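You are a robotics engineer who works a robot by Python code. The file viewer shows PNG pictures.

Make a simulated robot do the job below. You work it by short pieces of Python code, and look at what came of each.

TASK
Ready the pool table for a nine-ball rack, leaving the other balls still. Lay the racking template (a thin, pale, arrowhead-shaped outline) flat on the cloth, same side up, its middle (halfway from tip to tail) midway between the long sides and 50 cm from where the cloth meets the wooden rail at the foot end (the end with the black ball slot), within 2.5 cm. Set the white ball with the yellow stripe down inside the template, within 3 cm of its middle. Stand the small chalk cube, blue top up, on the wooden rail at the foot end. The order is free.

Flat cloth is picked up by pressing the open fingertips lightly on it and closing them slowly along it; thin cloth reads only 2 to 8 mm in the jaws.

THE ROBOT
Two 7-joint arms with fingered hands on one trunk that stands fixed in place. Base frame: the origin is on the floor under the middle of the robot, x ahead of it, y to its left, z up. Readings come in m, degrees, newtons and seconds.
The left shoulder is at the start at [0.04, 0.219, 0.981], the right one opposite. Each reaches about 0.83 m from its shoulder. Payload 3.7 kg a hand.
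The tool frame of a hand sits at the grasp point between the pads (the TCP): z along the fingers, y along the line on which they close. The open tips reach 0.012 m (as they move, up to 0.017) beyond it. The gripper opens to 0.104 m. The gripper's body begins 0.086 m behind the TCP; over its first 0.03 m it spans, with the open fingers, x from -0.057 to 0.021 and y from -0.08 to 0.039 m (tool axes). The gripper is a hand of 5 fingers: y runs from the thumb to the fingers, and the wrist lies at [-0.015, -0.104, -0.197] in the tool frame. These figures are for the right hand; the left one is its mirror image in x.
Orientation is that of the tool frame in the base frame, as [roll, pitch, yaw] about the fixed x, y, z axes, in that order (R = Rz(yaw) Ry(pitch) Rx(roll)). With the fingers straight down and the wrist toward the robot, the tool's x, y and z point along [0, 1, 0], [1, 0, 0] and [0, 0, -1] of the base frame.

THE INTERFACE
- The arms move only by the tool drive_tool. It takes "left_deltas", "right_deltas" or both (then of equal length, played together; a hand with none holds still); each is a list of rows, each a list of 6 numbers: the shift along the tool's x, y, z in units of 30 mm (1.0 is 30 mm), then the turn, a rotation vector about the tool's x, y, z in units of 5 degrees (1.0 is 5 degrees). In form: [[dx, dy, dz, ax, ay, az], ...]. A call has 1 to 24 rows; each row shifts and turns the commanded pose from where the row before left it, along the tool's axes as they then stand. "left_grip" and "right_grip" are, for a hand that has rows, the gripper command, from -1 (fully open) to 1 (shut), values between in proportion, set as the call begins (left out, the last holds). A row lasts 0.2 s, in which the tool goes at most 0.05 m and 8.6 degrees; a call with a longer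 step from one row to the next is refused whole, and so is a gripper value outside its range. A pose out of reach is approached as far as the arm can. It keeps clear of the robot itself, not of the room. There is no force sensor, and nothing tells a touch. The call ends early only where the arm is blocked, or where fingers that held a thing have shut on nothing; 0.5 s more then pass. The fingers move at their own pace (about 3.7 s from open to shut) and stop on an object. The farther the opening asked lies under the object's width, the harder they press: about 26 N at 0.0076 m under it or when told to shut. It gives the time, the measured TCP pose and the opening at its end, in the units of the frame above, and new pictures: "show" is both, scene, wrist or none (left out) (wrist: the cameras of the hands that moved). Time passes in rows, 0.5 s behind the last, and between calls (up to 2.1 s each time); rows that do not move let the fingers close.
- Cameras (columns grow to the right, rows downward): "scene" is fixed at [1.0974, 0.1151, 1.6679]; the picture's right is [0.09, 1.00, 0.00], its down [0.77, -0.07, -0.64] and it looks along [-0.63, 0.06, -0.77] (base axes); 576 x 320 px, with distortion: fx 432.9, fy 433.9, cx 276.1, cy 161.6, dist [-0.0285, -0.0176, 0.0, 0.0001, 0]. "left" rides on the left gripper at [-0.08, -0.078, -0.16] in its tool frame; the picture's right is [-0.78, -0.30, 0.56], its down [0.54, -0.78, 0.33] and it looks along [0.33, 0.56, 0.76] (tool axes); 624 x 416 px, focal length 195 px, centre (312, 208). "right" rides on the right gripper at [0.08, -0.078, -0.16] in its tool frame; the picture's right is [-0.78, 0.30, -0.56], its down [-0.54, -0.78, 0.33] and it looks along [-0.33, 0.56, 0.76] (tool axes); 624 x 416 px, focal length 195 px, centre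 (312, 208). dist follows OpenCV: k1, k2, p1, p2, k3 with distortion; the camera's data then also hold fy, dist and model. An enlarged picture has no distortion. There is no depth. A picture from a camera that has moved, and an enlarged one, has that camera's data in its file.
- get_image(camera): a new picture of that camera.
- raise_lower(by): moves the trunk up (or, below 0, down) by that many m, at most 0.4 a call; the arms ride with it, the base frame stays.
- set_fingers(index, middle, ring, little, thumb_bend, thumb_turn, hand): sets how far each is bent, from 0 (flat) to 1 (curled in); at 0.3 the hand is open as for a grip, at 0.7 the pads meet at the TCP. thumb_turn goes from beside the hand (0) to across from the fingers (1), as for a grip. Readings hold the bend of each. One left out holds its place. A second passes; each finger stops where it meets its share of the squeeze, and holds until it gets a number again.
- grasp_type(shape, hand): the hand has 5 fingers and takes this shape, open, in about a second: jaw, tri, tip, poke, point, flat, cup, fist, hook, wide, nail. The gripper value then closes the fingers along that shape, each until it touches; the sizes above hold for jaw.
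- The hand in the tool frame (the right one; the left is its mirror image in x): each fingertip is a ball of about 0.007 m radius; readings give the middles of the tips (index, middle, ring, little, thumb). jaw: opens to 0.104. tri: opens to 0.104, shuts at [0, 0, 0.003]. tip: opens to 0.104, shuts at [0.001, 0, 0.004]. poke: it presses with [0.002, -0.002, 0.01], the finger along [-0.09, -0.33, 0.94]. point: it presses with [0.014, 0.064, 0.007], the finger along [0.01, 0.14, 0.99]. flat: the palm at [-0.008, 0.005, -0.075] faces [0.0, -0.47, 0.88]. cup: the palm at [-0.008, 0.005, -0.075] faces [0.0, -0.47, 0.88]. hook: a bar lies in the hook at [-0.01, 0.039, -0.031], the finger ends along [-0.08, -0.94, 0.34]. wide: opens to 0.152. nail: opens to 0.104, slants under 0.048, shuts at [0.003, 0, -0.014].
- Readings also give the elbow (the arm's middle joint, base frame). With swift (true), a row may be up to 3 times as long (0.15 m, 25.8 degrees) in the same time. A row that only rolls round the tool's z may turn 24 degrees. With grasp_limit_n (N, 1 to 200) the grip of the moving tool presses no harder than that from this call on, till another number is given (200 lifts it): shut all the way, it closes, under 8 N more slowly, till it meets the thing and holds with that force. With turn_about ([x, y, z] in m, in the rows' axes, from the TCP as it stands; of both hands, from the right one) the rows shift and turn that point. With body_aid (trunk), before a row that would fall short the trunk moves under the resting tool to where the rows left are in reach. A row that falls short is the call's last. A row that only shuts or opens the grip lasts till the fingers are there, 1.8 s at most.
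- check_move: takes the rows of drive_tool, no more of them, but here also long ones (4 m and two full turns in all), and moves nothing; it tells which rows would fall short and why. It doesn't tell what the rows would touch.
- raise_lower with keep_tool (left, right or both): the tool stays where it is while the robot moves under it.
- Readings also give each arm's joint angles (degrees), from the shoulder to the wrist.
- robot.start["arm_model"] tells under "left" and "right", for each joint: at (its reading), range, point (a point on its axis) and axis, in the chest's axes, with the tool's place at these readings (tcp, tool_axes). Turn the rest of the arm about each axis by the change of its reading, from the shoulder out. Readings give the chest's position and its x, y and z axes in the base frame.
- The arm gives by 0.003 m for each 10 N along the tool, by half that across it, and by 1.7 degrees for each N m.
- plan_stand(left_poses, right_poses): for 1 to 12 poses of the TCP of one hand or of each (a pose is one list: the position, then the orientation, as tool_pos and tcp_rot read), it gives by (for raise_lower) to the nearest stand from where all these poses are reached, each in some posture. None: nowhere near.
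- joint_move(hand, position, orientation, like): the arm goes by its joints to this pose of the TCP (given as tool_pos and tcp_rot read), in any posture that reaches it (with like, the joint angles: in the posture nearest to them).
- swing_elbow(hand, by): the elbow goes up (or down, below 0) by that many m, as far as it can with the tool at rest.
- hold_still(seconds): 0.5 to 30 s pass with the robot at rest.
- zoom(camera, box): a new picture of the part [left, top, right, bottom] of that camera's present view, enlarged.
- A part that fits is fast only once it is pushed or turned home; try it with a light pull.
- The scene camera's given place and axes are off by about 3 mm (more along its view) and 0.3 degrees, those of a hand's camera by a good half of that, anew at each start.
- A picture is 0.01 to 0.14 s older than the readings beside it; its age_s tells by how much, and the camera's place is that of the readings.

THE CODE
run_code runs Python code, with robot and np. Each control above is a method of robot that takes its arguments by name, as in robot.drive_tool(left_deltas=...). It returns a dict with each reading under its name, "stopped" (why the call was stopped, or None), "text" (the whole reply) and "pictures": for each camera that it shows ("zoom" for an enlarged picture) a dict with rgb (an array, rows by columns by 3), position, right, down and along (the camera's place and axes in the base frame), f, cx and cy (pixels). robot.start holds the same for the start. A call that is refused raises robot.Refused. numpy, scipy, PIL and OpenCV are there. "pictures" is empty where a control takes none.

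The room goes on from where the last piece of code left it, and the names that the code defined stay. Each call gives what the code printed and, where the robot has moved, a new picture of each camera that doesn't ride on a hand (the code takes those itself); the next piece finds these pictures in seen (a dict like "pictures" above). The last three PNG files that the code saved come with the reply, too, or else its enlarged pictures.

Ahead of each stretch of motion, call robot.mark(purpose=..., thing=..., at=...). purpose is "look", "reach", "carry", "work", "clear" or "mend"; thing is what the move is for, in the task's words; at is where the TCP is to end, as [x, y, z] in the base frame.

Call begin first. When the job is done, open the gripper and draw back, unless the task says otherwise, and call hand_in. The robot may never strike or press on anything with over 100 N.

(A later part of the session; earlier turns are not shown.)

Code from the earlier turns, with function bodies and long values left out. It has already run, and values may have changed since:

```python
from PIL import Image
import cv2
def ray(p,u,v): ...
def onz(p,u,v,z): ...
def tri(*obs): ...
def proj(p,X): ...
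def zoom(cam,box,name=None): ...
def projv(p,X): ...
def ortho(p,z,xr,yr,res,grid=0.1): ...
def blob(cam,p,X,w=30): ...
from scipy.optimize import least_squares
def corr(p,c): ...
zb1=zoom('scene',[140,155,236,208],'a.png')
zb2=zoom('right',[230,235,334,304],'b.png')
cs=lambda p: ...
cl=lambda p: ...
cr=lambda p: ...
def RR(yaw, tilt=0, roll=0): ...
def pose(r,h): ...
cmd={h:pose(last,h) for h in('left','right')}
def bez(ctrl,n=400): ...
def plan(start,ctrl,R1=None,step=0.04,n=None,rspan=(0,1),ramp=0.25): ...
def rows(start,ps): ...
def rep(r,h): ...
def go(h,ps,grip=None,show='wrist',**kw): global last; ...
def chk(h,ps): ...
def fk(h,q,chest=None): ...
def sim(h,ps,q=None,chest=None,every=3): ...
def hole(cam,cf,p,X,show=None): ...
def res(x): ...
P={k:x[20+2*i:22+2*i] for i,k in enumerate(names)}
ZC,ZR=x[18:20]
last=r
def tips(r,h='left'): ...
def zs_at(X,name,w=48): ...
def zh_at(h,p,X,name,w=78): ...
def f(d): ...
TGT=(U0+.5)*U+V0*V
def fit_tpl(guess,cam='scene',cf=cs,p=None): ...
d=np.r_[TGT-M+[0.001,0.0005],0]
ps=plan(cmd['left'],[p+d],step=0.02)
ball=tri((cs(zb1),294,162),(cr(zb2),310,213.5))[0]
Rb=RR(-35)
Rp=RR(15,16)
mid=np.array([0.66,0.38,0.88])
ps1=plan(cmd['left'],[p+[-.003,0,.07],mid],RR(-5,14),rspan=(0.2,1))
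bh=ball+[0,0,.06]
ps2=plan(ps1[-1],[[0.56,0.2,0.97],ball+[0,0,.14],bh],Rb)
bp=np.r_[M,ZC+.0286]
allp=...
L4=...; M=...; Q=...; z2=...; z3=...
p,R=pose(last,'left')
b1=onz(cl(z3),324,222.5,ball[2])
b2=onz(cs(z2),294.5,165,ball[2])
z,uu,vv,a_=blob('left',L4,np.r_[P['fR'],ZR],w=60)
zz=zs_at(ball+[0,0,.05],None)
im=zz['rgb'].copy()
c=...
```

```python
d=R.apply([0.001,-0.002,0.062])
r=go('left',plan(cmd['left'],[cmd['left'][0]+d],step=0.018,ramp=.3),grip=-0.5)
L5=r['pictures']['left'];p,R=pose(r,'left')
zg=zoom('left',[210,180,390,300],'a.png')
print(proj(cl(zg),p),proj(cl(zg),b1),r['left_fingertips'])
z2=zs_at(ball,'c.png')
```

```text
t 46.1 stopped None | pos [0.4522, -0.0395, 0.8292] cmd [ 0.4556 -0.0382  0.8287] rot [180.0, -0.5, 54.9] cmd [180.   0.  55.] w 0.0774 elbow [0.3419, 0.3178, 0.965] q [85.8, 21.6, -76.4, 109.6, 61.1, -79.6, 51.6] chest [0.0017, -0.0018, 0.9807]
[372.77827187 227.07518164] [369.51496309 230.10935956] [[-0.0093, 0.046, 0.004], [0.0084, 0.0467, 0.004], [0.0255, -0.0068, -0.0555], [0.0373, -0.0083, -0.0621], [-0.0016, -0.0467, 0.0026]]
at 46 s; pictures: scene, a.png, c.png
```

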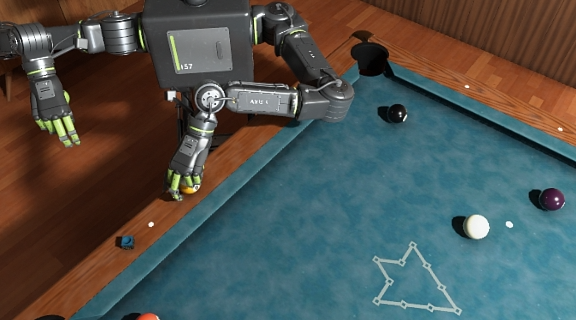

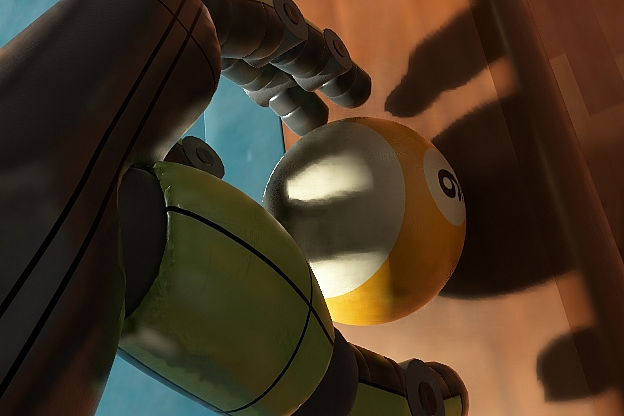

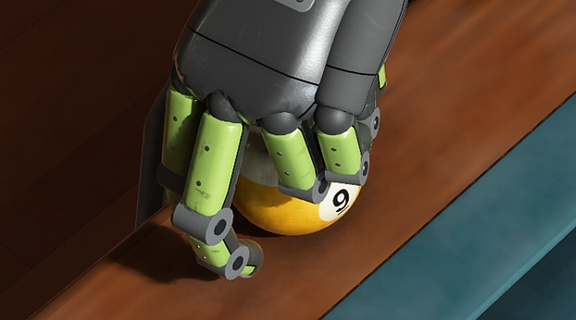

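```python
print(R.inv().apply(onz(cl(zg),364,220,ball[2])-p))
r=go('left',[cmd['left']]*4,grip=1,grasp_limit_n=12)
print(r['left_fingertips'],r['left_bend'])
zg=zoom('left',[210,180,390,300],'a.png');zgrasp=r['left_tool_pos'][2]
z2=zs_at(ball,'c.png')
```

```text
[ 0.0011453   0.0025481  -0.00150541]
t 48.3 stopped None | pos [0.4523, -0.0397, 0.8293] cmd [ 0.4556 -0.0382  0.8287] rot [179.9, -0.5, 54.9] cmd [180.   0.  55.] w 0.0504 elbow [0.3419, 0.3178, 0.965] q [85.8, 21.6, -76.4, 109.6, 61.1, -79.5, 51.6] chest [0.0018, -0.0018, 0.9807]
[[-0.0085, 0.0325, 0.004], [0.0081, 0.0333, 0.0041], [0.025, -0.0065, -0.0639], [0.0359, -0.0067, -0.069], [0.0005, -0.0336, 0.0026]] [0.51, 0.5, 1.0, 1.0, 0.5, 1.0]
at 48 s; pictures: scene, a.png, c.png
```

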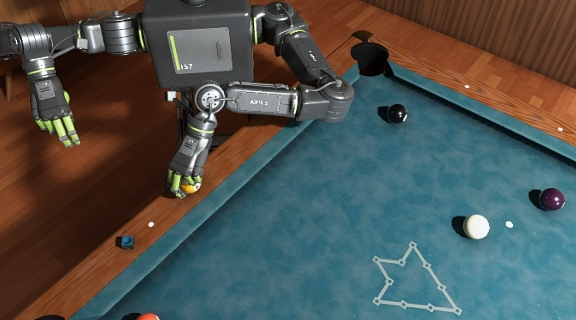

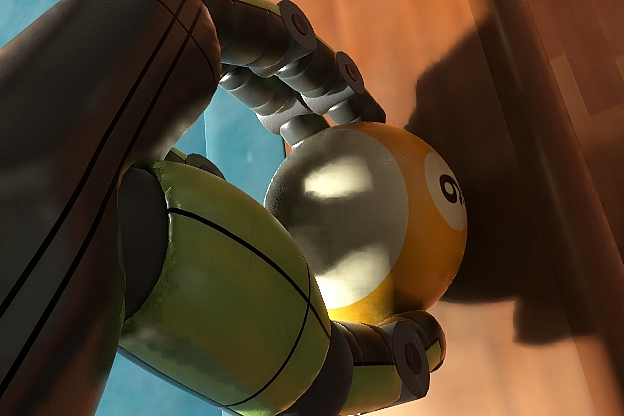

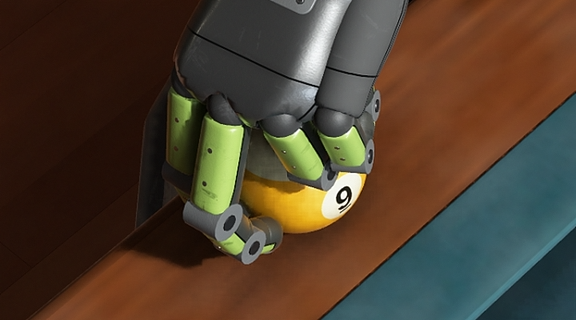

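```python
bp=np.r_[M+[-0.001,0],zgrasp-(ZR-ZC)]
robot.mark(purpose='carry',thing='white ball with the yellow stripe',at=[float(v) for v in bp])
s=cmd['left'][0]
ps=plan(cmd['left'],[s+[0,0,.07],s+[0.03,0.04,.07],bp+[-.03,-.05,.09],bp+[0,0,.07],bp+[0,0,.007]],Rp,step=0.036,rspan=(0.05,0.9))
if 'every row' in chk('left',ps)['text']:
    r=go('left',ps)
    print(r['left_fingertips'])
    L6=r['pictures']['left'];Image.fromarray(L6['rgb']).resize((1248,832),Image.LANCZOS).save('b.png')
    zg=zoom('left',[210,180,390,300],'a.png')
    z2=zs_at(bp,'c.png',w=72)
```

```text
every row is in reach
left fingertips at the last pose, as now bent (base frame): [[0.766, 0.452, 0.802], [0.762, 0.47, 0.802], [0.704, 0.471, 0.857], [0.699, 0.481, 0.861], [0.703, 0.445, 0.785]]
t 54.2 stopped None | pos [0.7324, 0.4521, 0.7972] cmd [0.7341 0.4553 0.794 ] rot [164.0, -0.3, 104.6] cmd [164.   0. 105.] w 0.05 elbow [0.2866, 0.4189, 0.9453] q [79.9, 42.2, -70.6, 45.9, 56.1, -43.7, 24.5] chest [0.0008, -0.0001, 0.9821]
[[-0.0085, 0.0325, 0.004], [0.0081, 0.0333, 0.0041], [0.0246, -0.0045, -0.0655], [0.0369, -0.0048, -0.0705], [0.0005, -0.0336, 0.0026]]
at 54 s; pictures: scene, b.png, a.png, c.png
```

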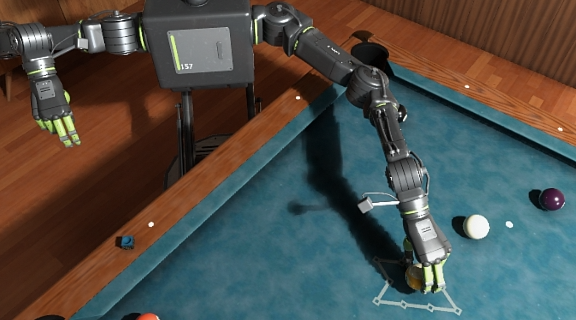

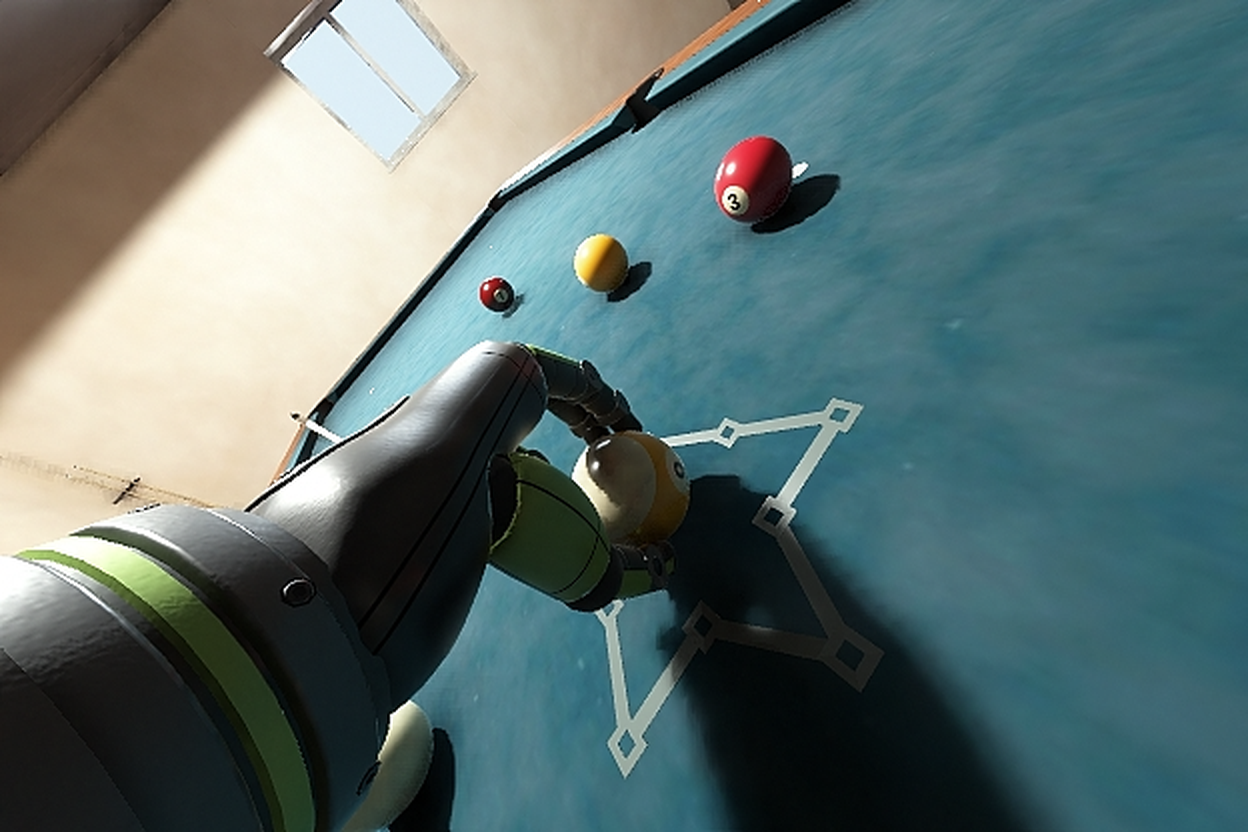

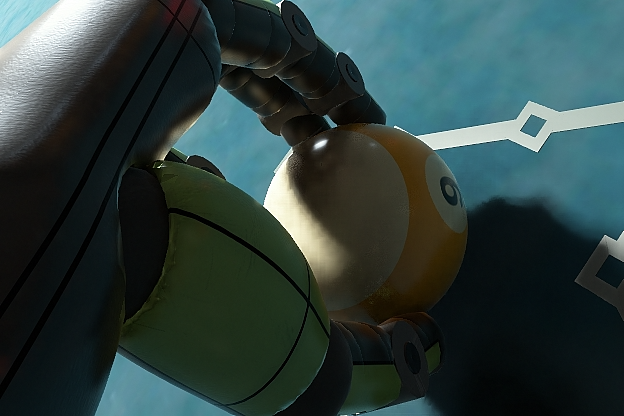

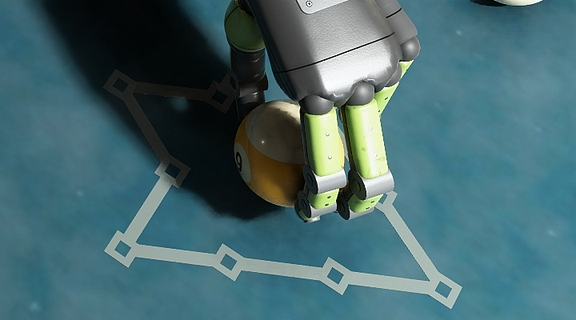

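```python
H3={}
for k in ('r2','rw','rn','tail','ln','lw'):
    h=hole('left',cl,L6,np.r_[Q[k],ZC])
    if h: H3[k]=h
def f(d): return np.concatenate([np.cross(np.r_[Q[k],ZC]-ray(cl(h[0]),h[1],h[2])[0]-d,ray(cl(h[0]),h[1],h[2])[1]) for k,h in H3.items()])
s=least_squares(f,np.zeros(3));print(list(H3),s.x*1000,np.abs(s.fun*1000).max())
zz=cl(zg);zz['position']=zz['position']+s.x
B,e=tri((zz,365,226),(cs(z2),289,153.5));print(B,e,B[:2]-M,'gap',B[2]-.0286-ZC)
p=cmd['left'][0].copy()
r=go('left',plan(cmd['left'],[p+[0,0,-.0105]],n=4,ramp=.4))
print(r['left_fingertips'])
zg2=zoom('left',[210,180,390,300],'a.png')
z2=zs_at(bp,'c.png',w=72)
```

```text
['r2', 'rw', 'tail', 'ln', 'lw'] [1.57700988 0.52162679 0.15607446] 0.2717403290044135
[0.73394006 0.45413842 0.79638663] [6.833555814783309e-06, 6.833555814731454e-06] [-0.00114496 -0.00119531] gap 0.007672271741987813
t 55.4 stopped None | pos [0.733, 0.4528, 0.7872] cmd [0.7341 0.4553 0.7835] rot [164.1, -0.3, 104.6] cmd [164.   0. 105.] w 0.0494 elbow [0.2871, 0.4158, 0.9391] q [78.9, 41.7, -70.4, 45.1, 56.0, -42.5, 24.5] chest [0.0008, -0.0001, 0.9819]
[[-0.0085, 0.0325, 0.004], [0.0089, 0.0329, 0.002], [0.0246, -0.0045, -0.0655], [0.0369, -0.0048, -0.0705], [0.0005, -0.0336, 0.0026]]
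at 55 s; pictures: scene, a.png, c.png
```

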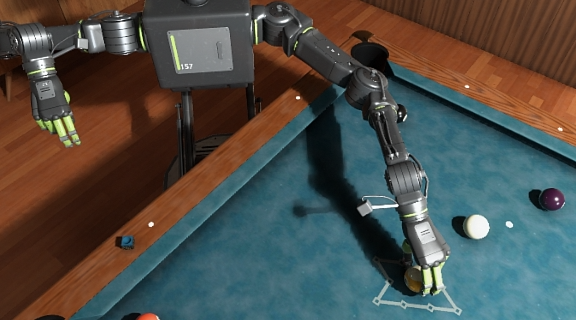

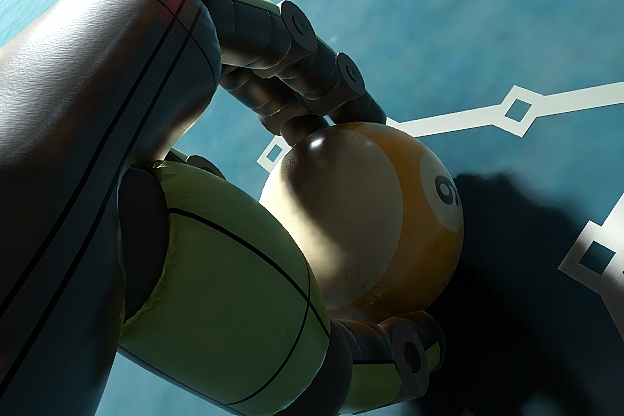

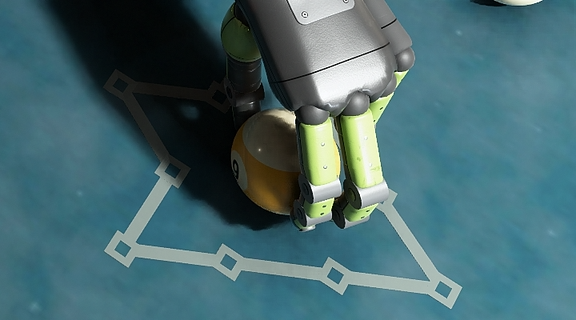

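```python
e=np.array([0.52,0.40,1.0])
robot.mark(purpose='clear',thing='white ball with the yellow stripe',at=[float(v) for v in e])
r=go('left',[cmd['left']]*3,grip=-0.28)
print(r['left_fingertips'],tips(r)[4])
zg2=zoom('left',[210,180,390,300],'a.png')
z2=zs_at(bp,'c.png',w=72)
```

```text
t 57.1 stopped None | pos [0.7328, 0.4526, 0.787] cmd [0.7341 0.4553 0.7835] rot [164.1, -0.3, 104.6] cmd [164.   0. 105.] w 0.0689 elbow [0.2871, 0.4158, 0.9391] q [78.8, 41.8, -70.4, 45.2, 55.9, -42.5, 24.6] chest [0.0007, -0.0002, 0.9819]
[[-0.008, 0.0405, 0.0036], [0.0089, 0.04, 0.0047], [0.0248, -0.0068, -0.0566], [0.0373, -0.0077, -0.0616], [0.0, -0.0427, 0.0037]] [0.69402049 0.44258124 0.77174371]
at 57 s; pictures: scene, a.png, c.png
```

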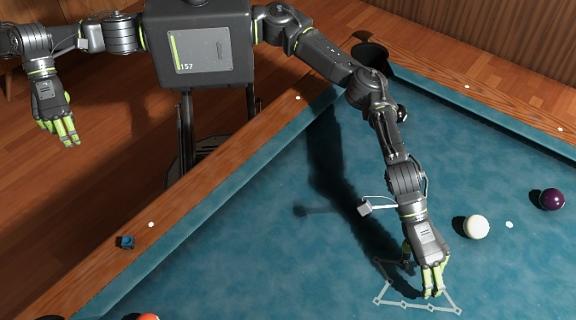

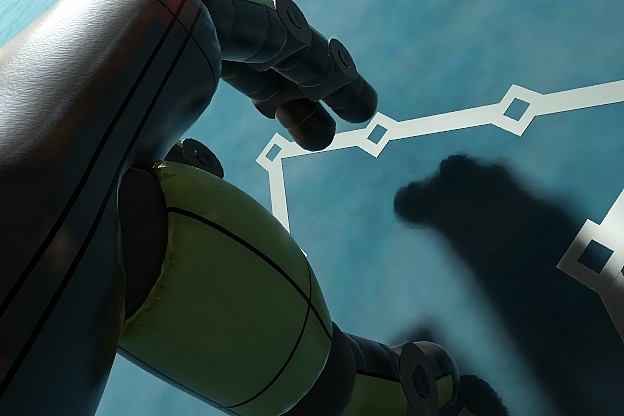

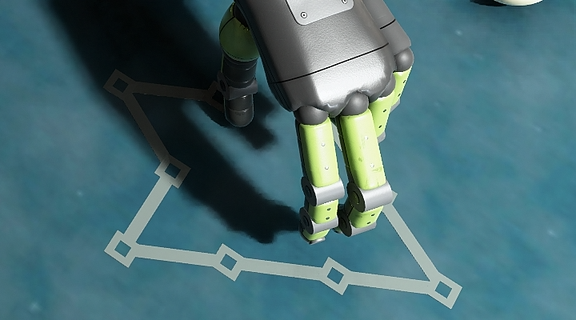

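```python
L7=robot.get_image(camera='left')['pictures']['left'];Image.fromarray(L7['rgb']).resize((1248,832),Image.LANCZOS).save('a.png')
R7=robot.get_image(camera='right')['pictures']['right'];Image.fromarray(R7['rgb']).resize((1248,832),Image.LANCZOS).save('b.png')
S7=robot.get_image(camera='scene')['pictures']['scene'];Image.fromarray(S7['rgb']).resize((1728,960),Image.LANCZOS).save('c.png')
print(last['text'])
```

```text
time: 57.1
left_tool_pos: [0.7328, 0.4526, 0.787]
left_tcp_rot: [164.1, -0.3, 104.6]
left_grip_width: 0.0689
left_shape: tri
left_bend: [0.44, 0.44, 0.96, 0.96, 0.43, 0.99]
left_fingertips: [[-0.008, 0.0405, 0.0036], [0.0089, 0.04, 0.0047], [0.0248, -0.0068, -0.0566], [0.0373, -0.0077, -0.0616], [0.0, -0.0427, 0.0037]]
left_joint angles: [78.8, 41.8, -70.4, 45.2, 55.9, -42.5, 24.6]
left_elbow: [0.2871, 0.4158, 0.9391]
right_tool_pos: [0.3414, -0.3104, 0.9203]
right_tcp_rot: [179.8, -0.2, 105.1]
right_grip_width: 0.0623
right_shape: tri
right_bend: [0.46, 0.46, 0.95, 0.96, 0.46, 0.99]
right_fingertips: [[0.0086, 0.0387, 0.0039], [-0.0075, 0.0382, 0.0042], [-0.0247, -0.0072, -0.0557], [-0.0365, -0.0083, -0.0621], [0.0, -0.0392, 0.0036]]
right_joint angles: [112.8, 90.9, -79.1, 133.5, -84.8, 81.8, -150.0]
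right_elbow: [0.0532, -0.5354, 0.99]
left joints allow a turn about the tool's z of: [20.0, -60.0]
trunk travel left (down, up): [-0.218, 0.254]
chest position: [0.0007, -0.0002, 0.9819]
chest axes: [[1.0, 0.0, -0.001], [0.0, 1.0, 0.0001], [0.001, -0.0001, 1.0]]
at 58 s; pictures: a.png, b.png, c.png
```

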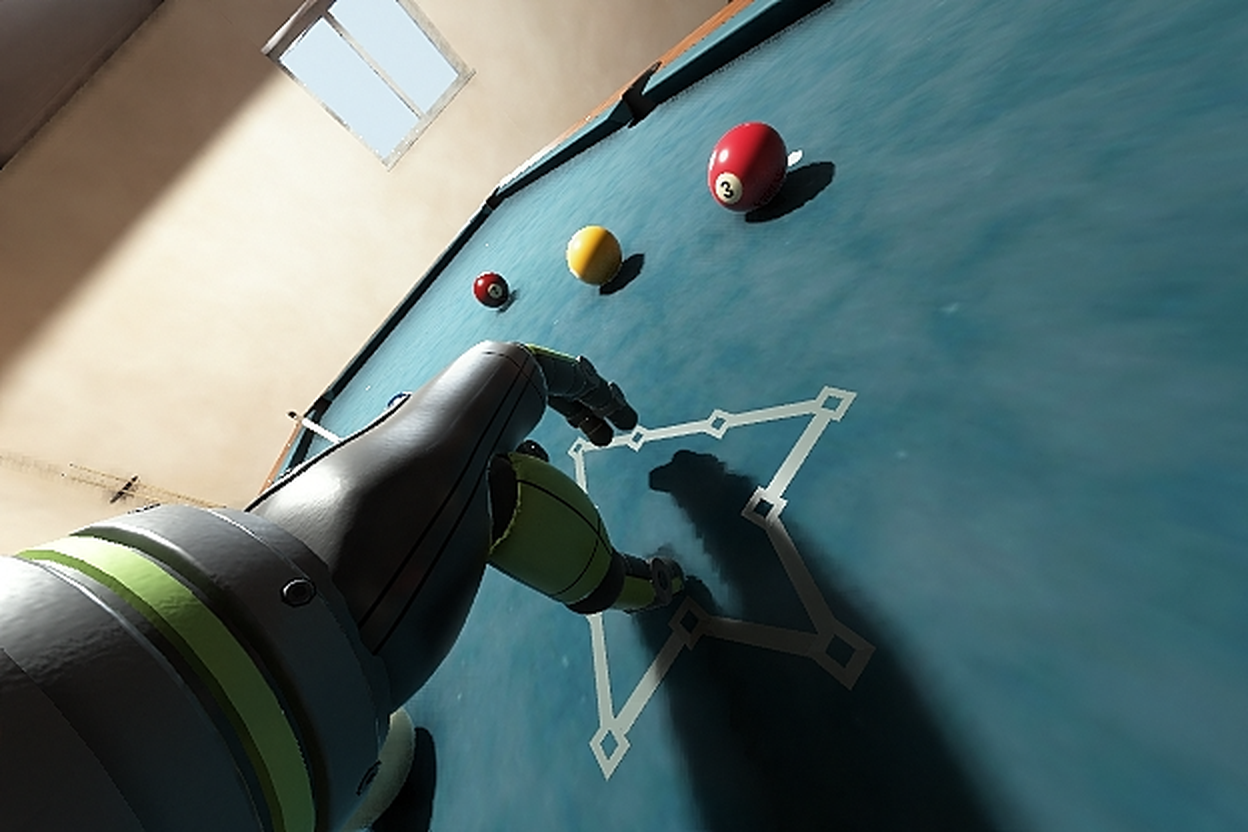

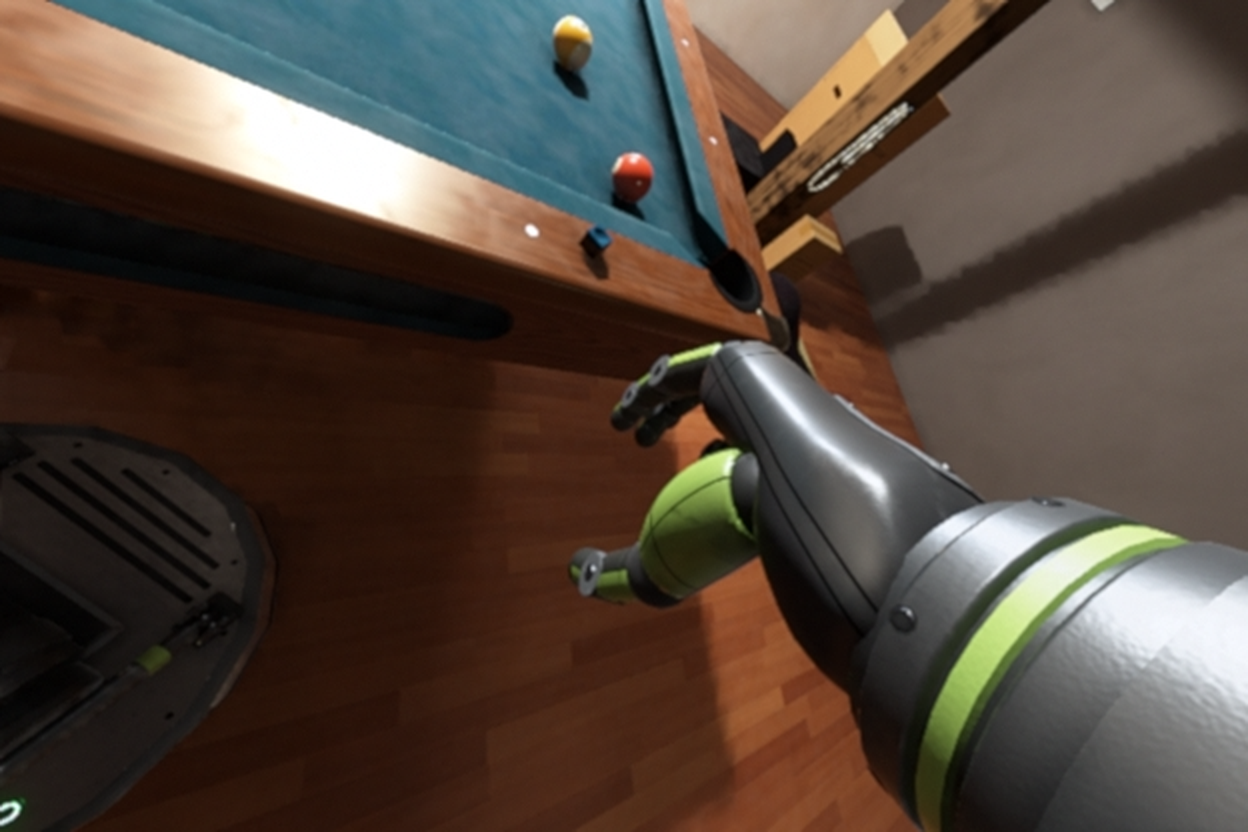

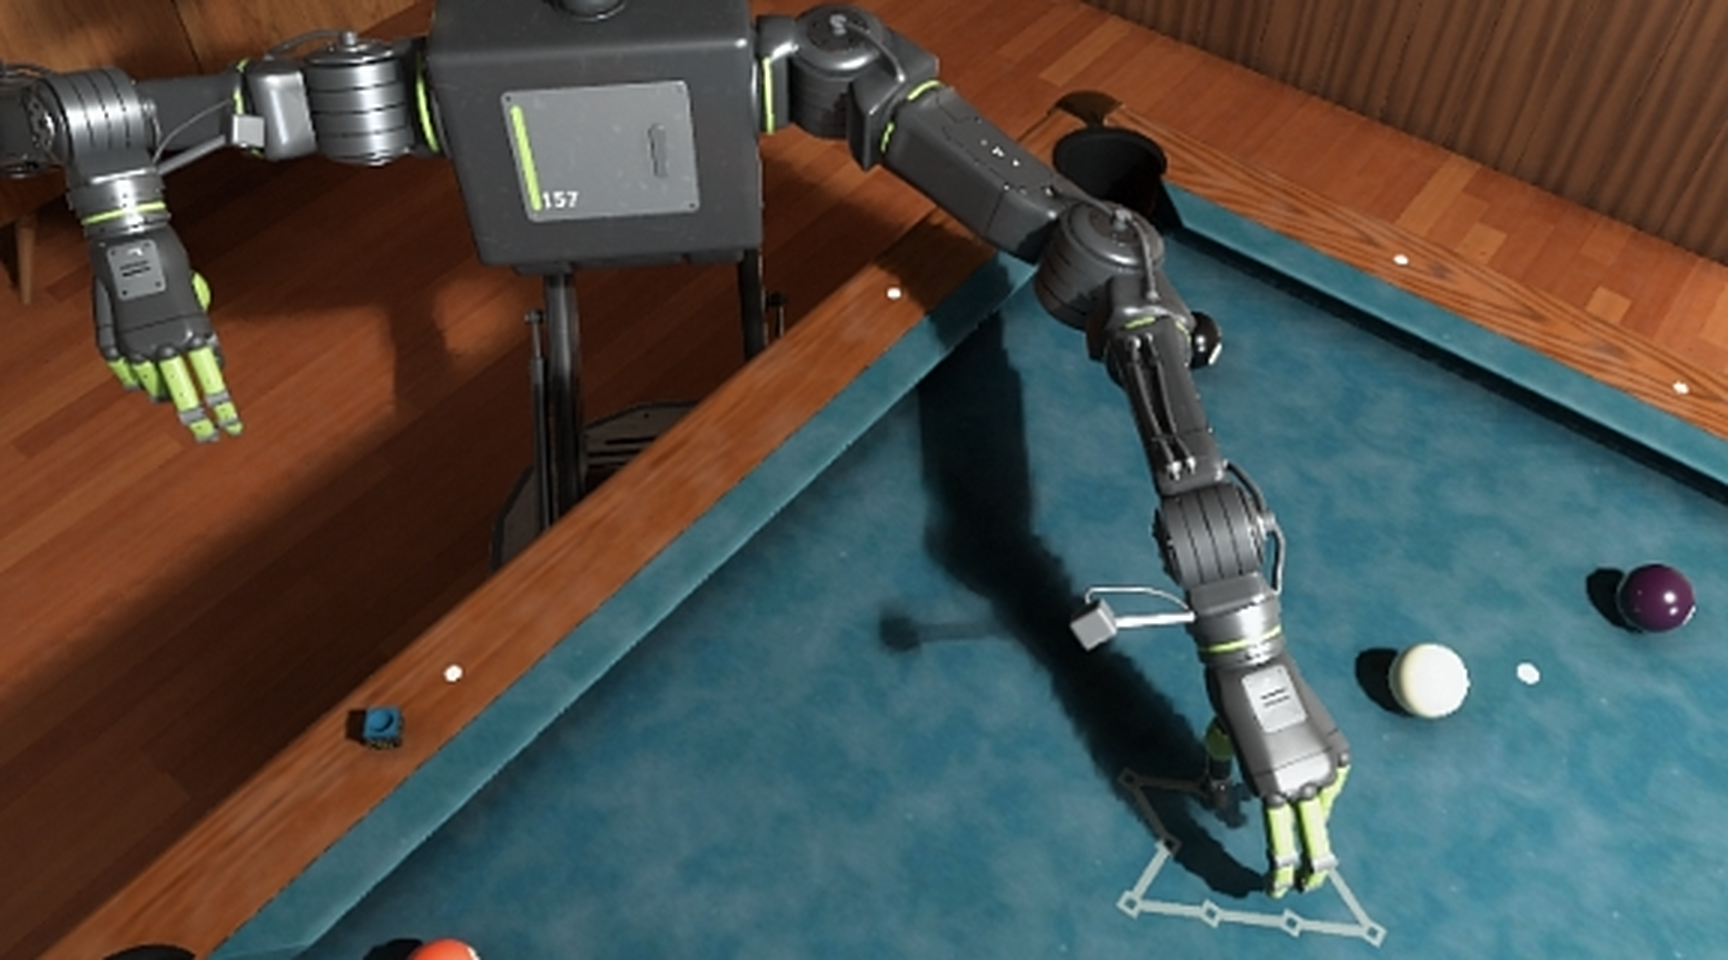

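```python
print(onz(cr(R7),286,21.5,ZC+.0286))
ims=[]
for i in range(3):
    g=robot.get_image(camera='right');R8=g['pictures']['right'];S8=robot.get_image(camera='scene')['pictures']['scene'];print(g.get('time'))
    ims.append(np.hstack([R8['rgb'][:320],S8['rgb']]))
    if i<2: last=robot.hold_still(seconds=0.5)
Image.fromarray(np.vstack(ims)).save('a.png')
```

```text
[0.89848486 0.08948422 0.78871436]
None
None
None
at 60 s; pictures: scene, a.png
```

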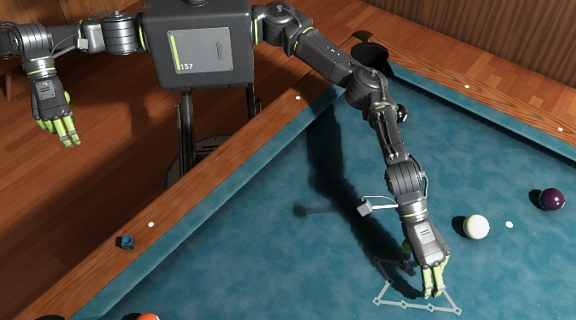

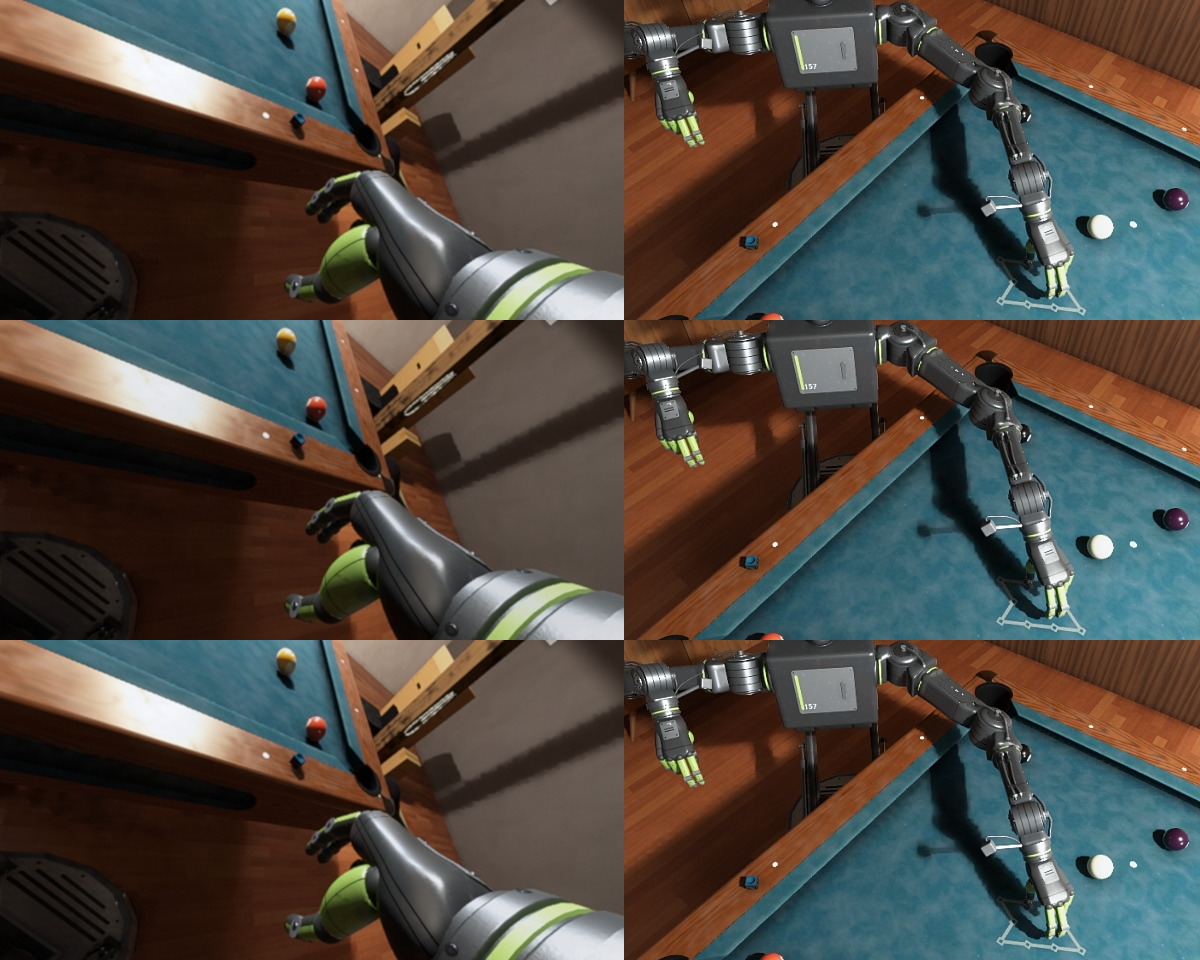

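```python
B=onz(cr(R7),286,21.5,ZC+.0286)
zb3=zh_at('right',R8,B,'a.png',w=52);print(proj(cr(zb3),B))
for k in ('fR','R1','R2'):
    z,uu,vv,a_=blob('right',R8,np.r_[P[k],ZR],w=40);print(k,(onz(cr(z),uu,vv,ZR)[:2]-P[k]).round(4),(np.array([uu,vv])-proj(cr(z),np.r_[P[k],ZR])).round(1))
q=np.array(last['left_joint angles'])
for e4 in (2,5,10,15,20,30,45):
    q[3]=e4;a,b,pp=fk('left',q);print(e4,np.linalg.norm(pp[5]-pp[1]).round(4),b.inv().apply(pp[5]-a).round(4),pp[1].round(4))
sh=pp[1];hd=np.degrees(np.arctan2(*(B-sh)[1::-1]));print(hd,np.linalg.norm((B-sh)[:2]))
u2=np.r_[(B-sh)[:2]/np.linalg.norm((B-sh)[:2]),0]
ftf=np.array([0.004,0.106,-0.019])
for tilt in (25,30,35):
    for over in (-0.01,0,0.005,0.01,0.015):
        Rr=RR(hd,tilt);p=B+u2*over+[0,0,.035]-Rr.apply(ftf)
        o=robot.plan_stand(left_poses=[[float(v) for v in np.r_[p,Rr.as_euler('xyz',degrees=True)]]]);print(tilt,over,o['text'][:150].replace('\n',' | '))
```

```text
[317.88863028 128.86866211]
fR [0.0004 0.0001] [ 0.5 -0.6]
R1 [ 0.001  -0.0003] [0.8 0.1]
R2 [ 0.0023 -0.0001] [1.3 0. ]
2 0.6107 [ 0.015  -0.1044 -0.1972] [0.0397 0.217  0.983 ]
5 0.6112 [ 0.015  -0.1044 -0.1972] [0.0397 0.217  0.983 ]
10 0.6112 [ 0.015  -0.1044 -0.1972] [0.0397 0.217  0.983 ]
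15 0.6101 [ 0.015  -0.1044 -0.1972] [0.0397 0.217  0.983 ]
20 0.6077 [ 0.015  -0.1044 -0.1972] [0.0397 0.217  0.983 ]
30 0.5996 [ 0.015  -0.1044 -0.1972] [0.0397 0.217  0.983 ]
45 0.579 [ 0.015  -0.1044 -0.1972] [0.0397 0.217  0.983 ]
-8.44596704631035 0.8681820906881116
25 -0.01 by: None
25 0 by: None
25 0.005 by: None
25 0.01 by: None
25 0.015 by: None
30 -0.01 by: None
30 0 by: None
30 0.005 by: None
30 0.01 by: None
30 0.015 by: None
35 -0.01 by: None
35 0 by: None
35 0.005 by: None
35 0.01 by: None
35 0.015 by: None
at 60 s; pictures: scene, a.png
```

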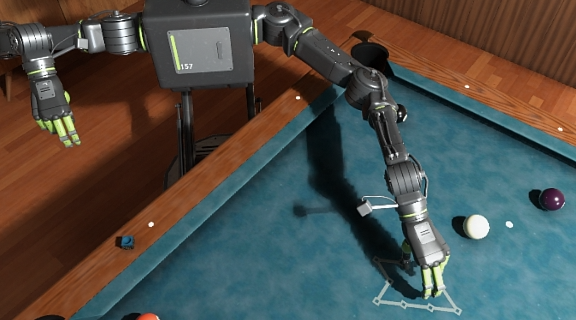

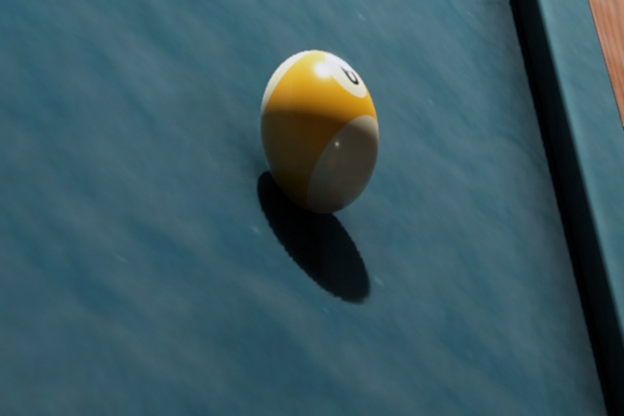

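```python
B=onz(cr(zb3),319.3,132.5,ZC+.0286);print(B,np.linalg.norm((B-sh)[:2]))
u2=np.r_[(B-sh)[:2]/np.linalg.norm((B-sh)[:2]),0];hd=np.degrees(np.arctan2(u2[1],u2[0]))
wr=np.array([0.015,-0.1044,-0.1972])
p=cmd['left'][0]
for tilt in (30,):
    for over in (-0.04,-0.03,-0.02,-0.01,-0.005,0,0.005,0.01,0.02):
        Rr=RR(hd+3,tilt);pt=B+u2*over+[0,0,.035]-Rr.apply(ftf)
        print('==',over,'wrist dist',np.linalg.norm(pt+Rr.apply(wr)-sh).round(4))
        c=robot.check_move(left_deltas=rows(cmd['left'],[(p+[-.02,0,.06],Rp),(pt-u2*.05,Rr),(pt,Rr)]));print(c['text'].split('\n')[0])
        print(robot.plan_stand(left_poses=[[float(v) for v in np.r_[pt,Rr.as_euler('xyz',degrees=True)]]])['text'])
```

```text
[0.89728398 0.08748419 0.78871436] 0.8672906675216646
== -0.04 wrist dist 0.5666
every row is in reach
by: -0.1
== -0.03 wrist dist 0.5764
every row is in reach
by: -0.1
== -0.02 wrist dist 0.5862
every row is in reach
by: -0.1
== -0.01 wrist dist 0.596
every row is in reach
by: None
== -0.005 wrist dist 0.601
every row is in reach
by: None
== 0 wrist dist 0.6059
every row is in reach
by: None
== 0.005 wrist dist 0.6108
every row is in reach
by: None
== 0.01 wrist dist 0.6157
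every row is in reach
by: None
== 0.02 wrist dist 0.6256
left hand would fall short: row 3 (row 3: the arm is stretched; short by 0.01 m and 0.0 degrees; the last pose is in reach with the trunk moved by -0.1 m; with body_aid the robot looks for a place from which the rows are in reach)
by: None
at 60 s; pictures: scene
```

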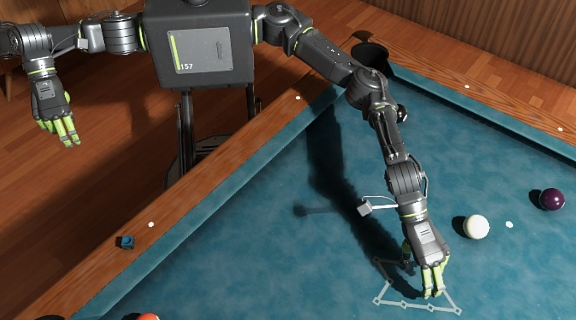

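```python
Rr=RR(hd+2.5,31)
ph=B-u2*0.015+[0,0,.035+.03]-Rr.apply(ftf)
robot.mark(purpose='mend',thing='white ball with the yellow stripe',at=[float(v) for v in ph])
p=cmd['left'][0].copy()
ps1=plan(cmd['left'],[p+[0,0,.06],p+[-.01,-.06,.085]],RR(10,20),rspan=(0.3,1))
r=go('left',ps1,show=None,grasp_limit_n=3)
r=robot.set_fingers(index=0.04,middle=0.04,ring=0.04,little=0.04,thumb_bend=0.1,thumb_turn=0.0,hand='left');last=r
ps2=plan(cmd['left'],[ph+[-.03,0.06,.06],ph+[0,0,.045]],Rr,step=0.035)
if 'every row' in chk('left',ps2)['text']:
    r=go('left',ps2)
    print(r['left_bend'],r['left_fingertips']);print((tips(r)-B).round(4))
    print(np.linalg.norm(np.array(r['left_fingertips'])-wr,axis=1))
    L8=r['pictures']['left'];Image.fromarray(L8['rgb']).resize((1248,832),Image.LANCZOS).save('a.png')
    zoom('right',[200,0,356,104],'b.png')
```

```text
t 60.9 stopped None | pos [0.721, 0.3921, 0.8719] cmd [0.7241 0.3953 0.8685] rot [160.0, -0.1, 99.8] cmd [160.   0. 100.] w 0.0689 elbow [0.2716, 0.4327, 0.9643] q [84.4, 46.0, -70.5, 62.8, 52.2, -50.8, 32.0] chest [0.0006, -0.0002, 0.9821]
every row is in reach
left fingertips at the last pose, as now bent (base frame): [[0.843, 0.079, 0.853], [0.845, 0.096, 0.853], [0.768, 0.12, 0.871], [0.766, 0.131, 0.877], [0.751, 0.094, 0.799]]
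t 65.8 stopped None | pos [0.7982, 0.091, 0.8304] cmd [0.8014 0.0943 0.8278] rot [149.2, 0.0, 83.9] cmd [149.    0.   83.9] w 0.1281 elbow [0.3508, 0.2664, 0.9322] q [80.3, 11.9, -73.2, 45.7, 29.8, -36.2, 47.5] chest [0.0002, -0.0017, 0.9816]
[0.22, 0.15, 0.83, 0.87, 0.15, 0.87] [[-0.0094, 0.0685, -0.0014], [0.011, 0.0841, -0.0048], [0.0257, -0.0023, -0.0339], [0.0368, -0.0059, -0.0475], [-0.0193, -0.0748, -0.0051]]
[[-0.0423 -0.012   0.078 ]
 [-0.0285  0.007   0.0889]
 [-0.1156  0.0311  0.0696]
 [-0.1244  0.0432  0.0795]
 [-0.1676 -0.0086  0.0078]]
[0.26234979 0.26938079 0.19288802 0.1805203  0.19737036]
at 66 s; pictures: scene, a.png, b.png
```

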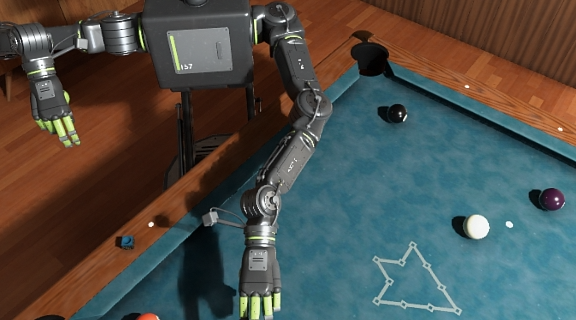

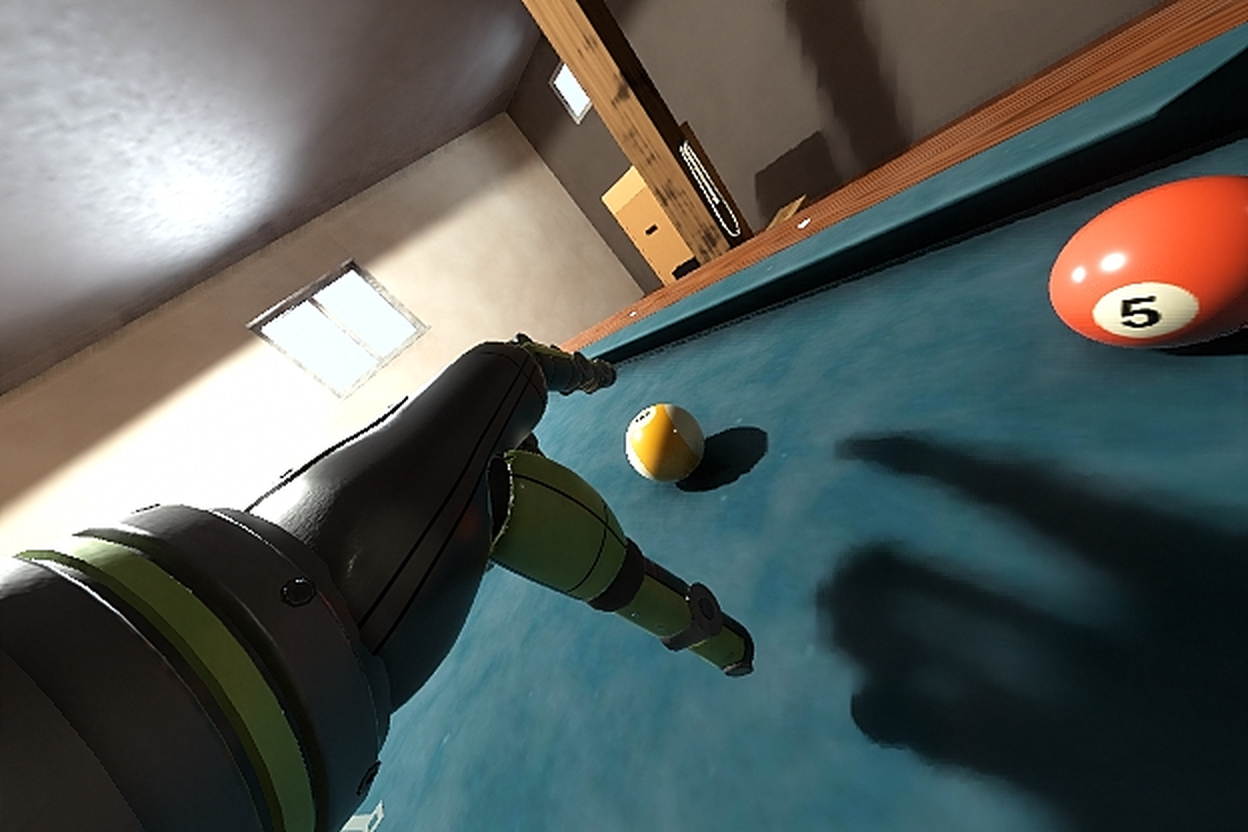

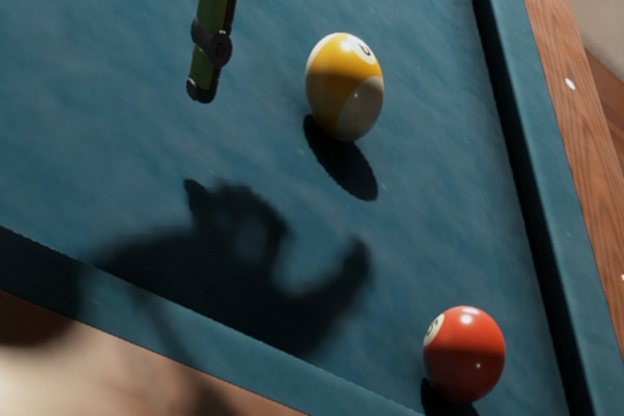

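```python
r=go('left',[cmd['left']],show=None,grasp_limit_n=20);print(r['left_bend'])
r=robot.set_fingers(index=0.04,middle=0.04,ring=0.04,little=0.04,thumb_bend=0.1,thumb_turn=0.0,hand='left');print(r['left_bend'])
r=robot.hold_still(seconds=1.5);last=r
print(r['left_bend'],r['left_fingertips']);print((tips(r)-B).round(4))
print(np.linalg.norm(np.array(r['left_fingertips'])-wr,axis=1))
L8=robot.get_image(camera='left')['pictures']['left'];Image.fromarray(L8['rgb']).resize((1248,832),Image.LANCZOS).save('a.png')
z3=zh_at('left',L8,B,'b.png',w=52);print(proj(cl(z3),B))
```

```text
t 66.5 stopped None | pos [0.7982, 0.0911, 0.8304] cmd [0.8014 0.0943 0.8278] rot [149.2, -0.1, 83.9] cmd [149.    0.   83.9] w 0.1363 elbow [0.3508, 0.2664, 0.9322] q [80.3, 11.9, -73.2, 45.7, 29.8, -36.2, 47.5] chest [0.0002, -0.0017, 0.9816]
[0.18, 0.1, 0.76, 0.81, 0.18, 0.76]
[0.05, 0.04, 0.48, 0.66, 0.04, 0.52]
[0.01, 0.04, 0.23, 0.34, 0.14, 0.17] [[-0.0103, 0.094, -0.0224], [0.011, 0.1008, -0.0144], [0.0294, 0.0707, -0.0101], [0.0467, 0.0547, -0.0252], [-0.1022, -0.051, -0.0661]]
[[-0.0313 -0.0141  0.1091]
 [-0.0192  0.006   0.1057]
 [-0.0407  0.0268  0.0866]
 [-0.0602  0.0463  0.0913]
 [-0.1872 -0.0899  0.0723]]
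[0.26562698 0.27484337 0.25665888 0.2364354  0.1837787 ]
[315.57344128 209.99976175]
at 69 s; pictures: scene, a.png, b.png
```

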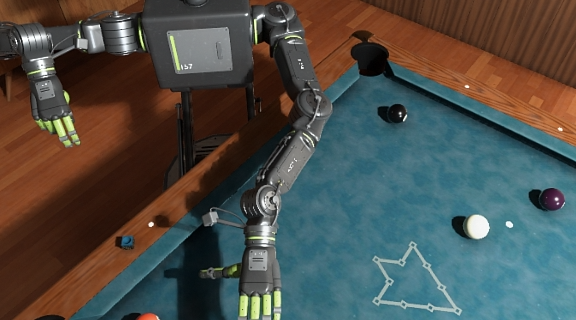

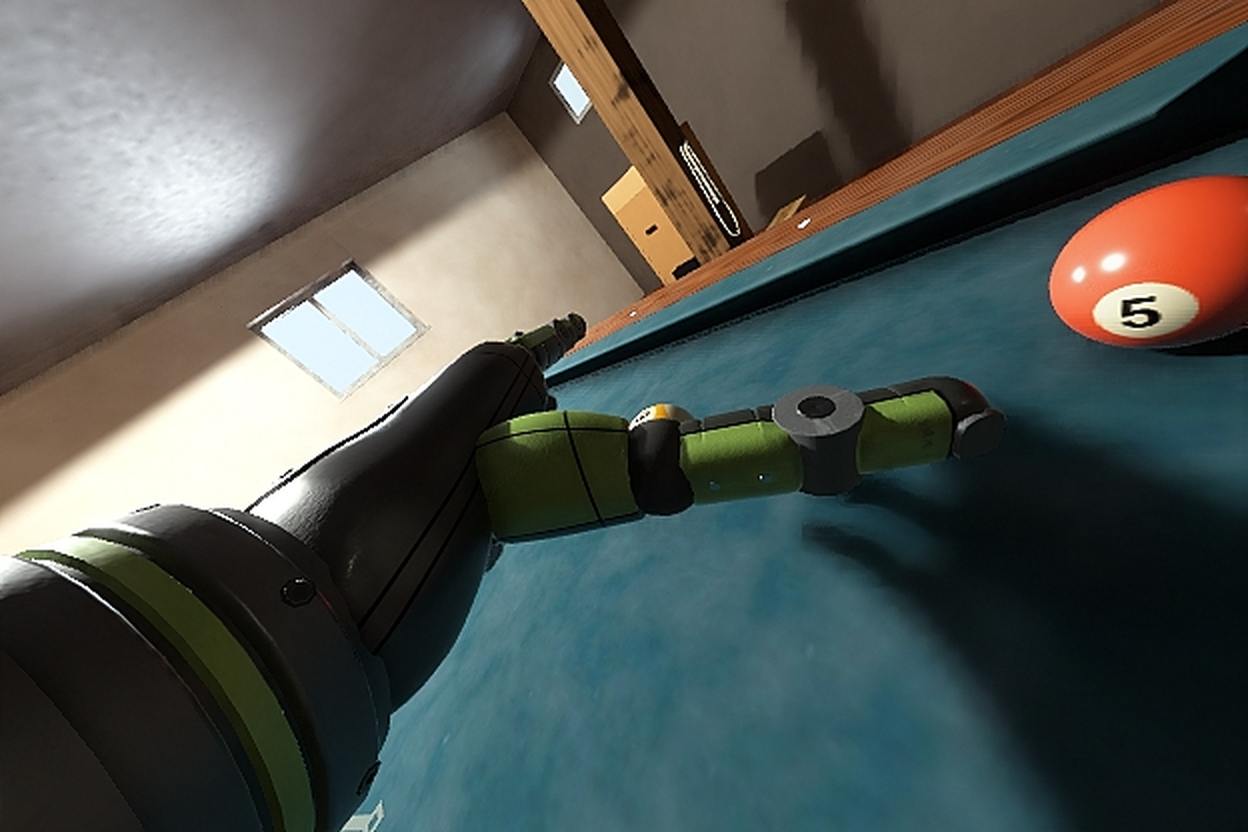

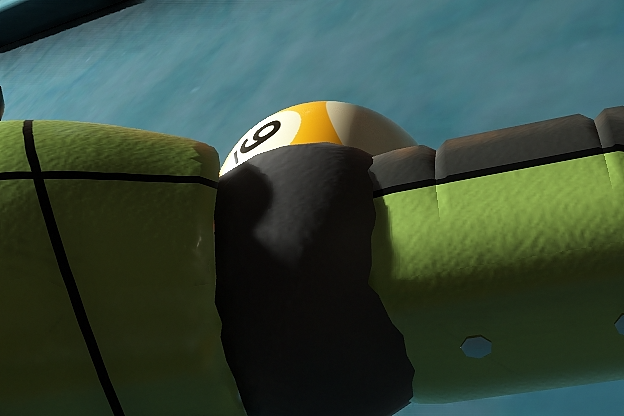

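```python
print(proj(cl(L8),B),onz(cl(L8),332.2,220.8,B[2]),tri((cl(L8),332.2,220.8),(cr(zb3),319.3,132.5)))
r=robot.raise_lower(by=-0.045);last=r
for h in cmd: cmd[h]=(cmd[h][0]+[0,0,-0.045],cmd[h][1])
rep(r,'left');rep(r,'right')
print(r['left_bend'],r['left_fingertips']);print((tips(r)-B).round(4))
def over(zz,cf,name,r=None,extra=()):
    im=cv2.resize(zz['rgb'],None,fx=2,fy=2,interpolation=cv2.INTER_CUBIC)
    for t,ra in [(t,.007) for t in tips(r or last)]+list(extra):
        o=cf(zz)['position'];d=(t-o)/np.linalg.norm(t-o);e1=np.cross(d,[0,0,1]);e1/=np.linalg.norm(e1);e2=np.cross(d,e1)
        pl=np.array([proj(cf(zz),t+ra*(np.cos(a)*e1+np.sin(a)*e2))*2+.5 for a in np.linspace(0,6.283,40)])
        cv2.polylines(im,[pl.round().astype(np.int32)],True,(255,0,255),1)
    Image.fromarray(im).save(name)
zz=zoom('right',[225,0,329,69]);over(zz,cr,'a.png',extra=[(B,.0286)])
L8=robot.get_image(camera='left')['pictures']['left']
zz=zh_at('left',L8,B+[0,0,.03],None,w=65);over(zz,cl,'b.png',extra=[(B,.0286)])
```

```text
[330.59080912 220.33013367] [0.89326104 0.08520171 0.78871436] (array([0.8903488 , 0.08424591, 0.79110048]), [0.0007022558862626443, 0.0007022558862625806])
t 70.5 stopped None | pos [0.7982, 0.0912, 0.7866] cmd [0.8014 0.0943 0.7828] rot [149.2, 0.0, 83.9] cmd [149.    0.   83.9] w 0.1659 elbow [0.3497, 0.2654, 0.8903] q [80.8, 12.1, -74.2, 45.9, 30.3, -36.0, 48.0] chest [0.0001, -0.0021, 0.9349]
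t 70.5 stopped None | pos [0.3417, -0.3106, 0.8752] cmd [ 0.34  -0.31   0.875] rot [179.8, -0.2, 105.1] cmd [-180.    0.  105.] w 0.0623 elbow [0.0531, -0.5392, 0.9477] q [111.0, 90.6, -77.0, 133.5, -84.7, 82.0, -149.7] chest [0.0001, -0.0021, 0.9349]
[0.01, 0.04, 0.11, 0.11, 0.06, 0.02] [[-0.0103, 0.094, -0.0224], [0.011, 0.1008, -0.0144], [0.0308, 0.0857, -0.0136], [0.0494, 0.0696, -0.0297], [-0.1084, -0.0434, -0.0883]]
[[-0.0313 -0.0139  0.0653]
 [-0.0192  0.0062  0.0619]
 [-0.0295  0.0273  0.0534]
 [-0.0495  0.0481  0.059 ]
 [-0.1926 -0.0953  0.0515]]
at 70 s; pictures: scene, a.png, b.png
```

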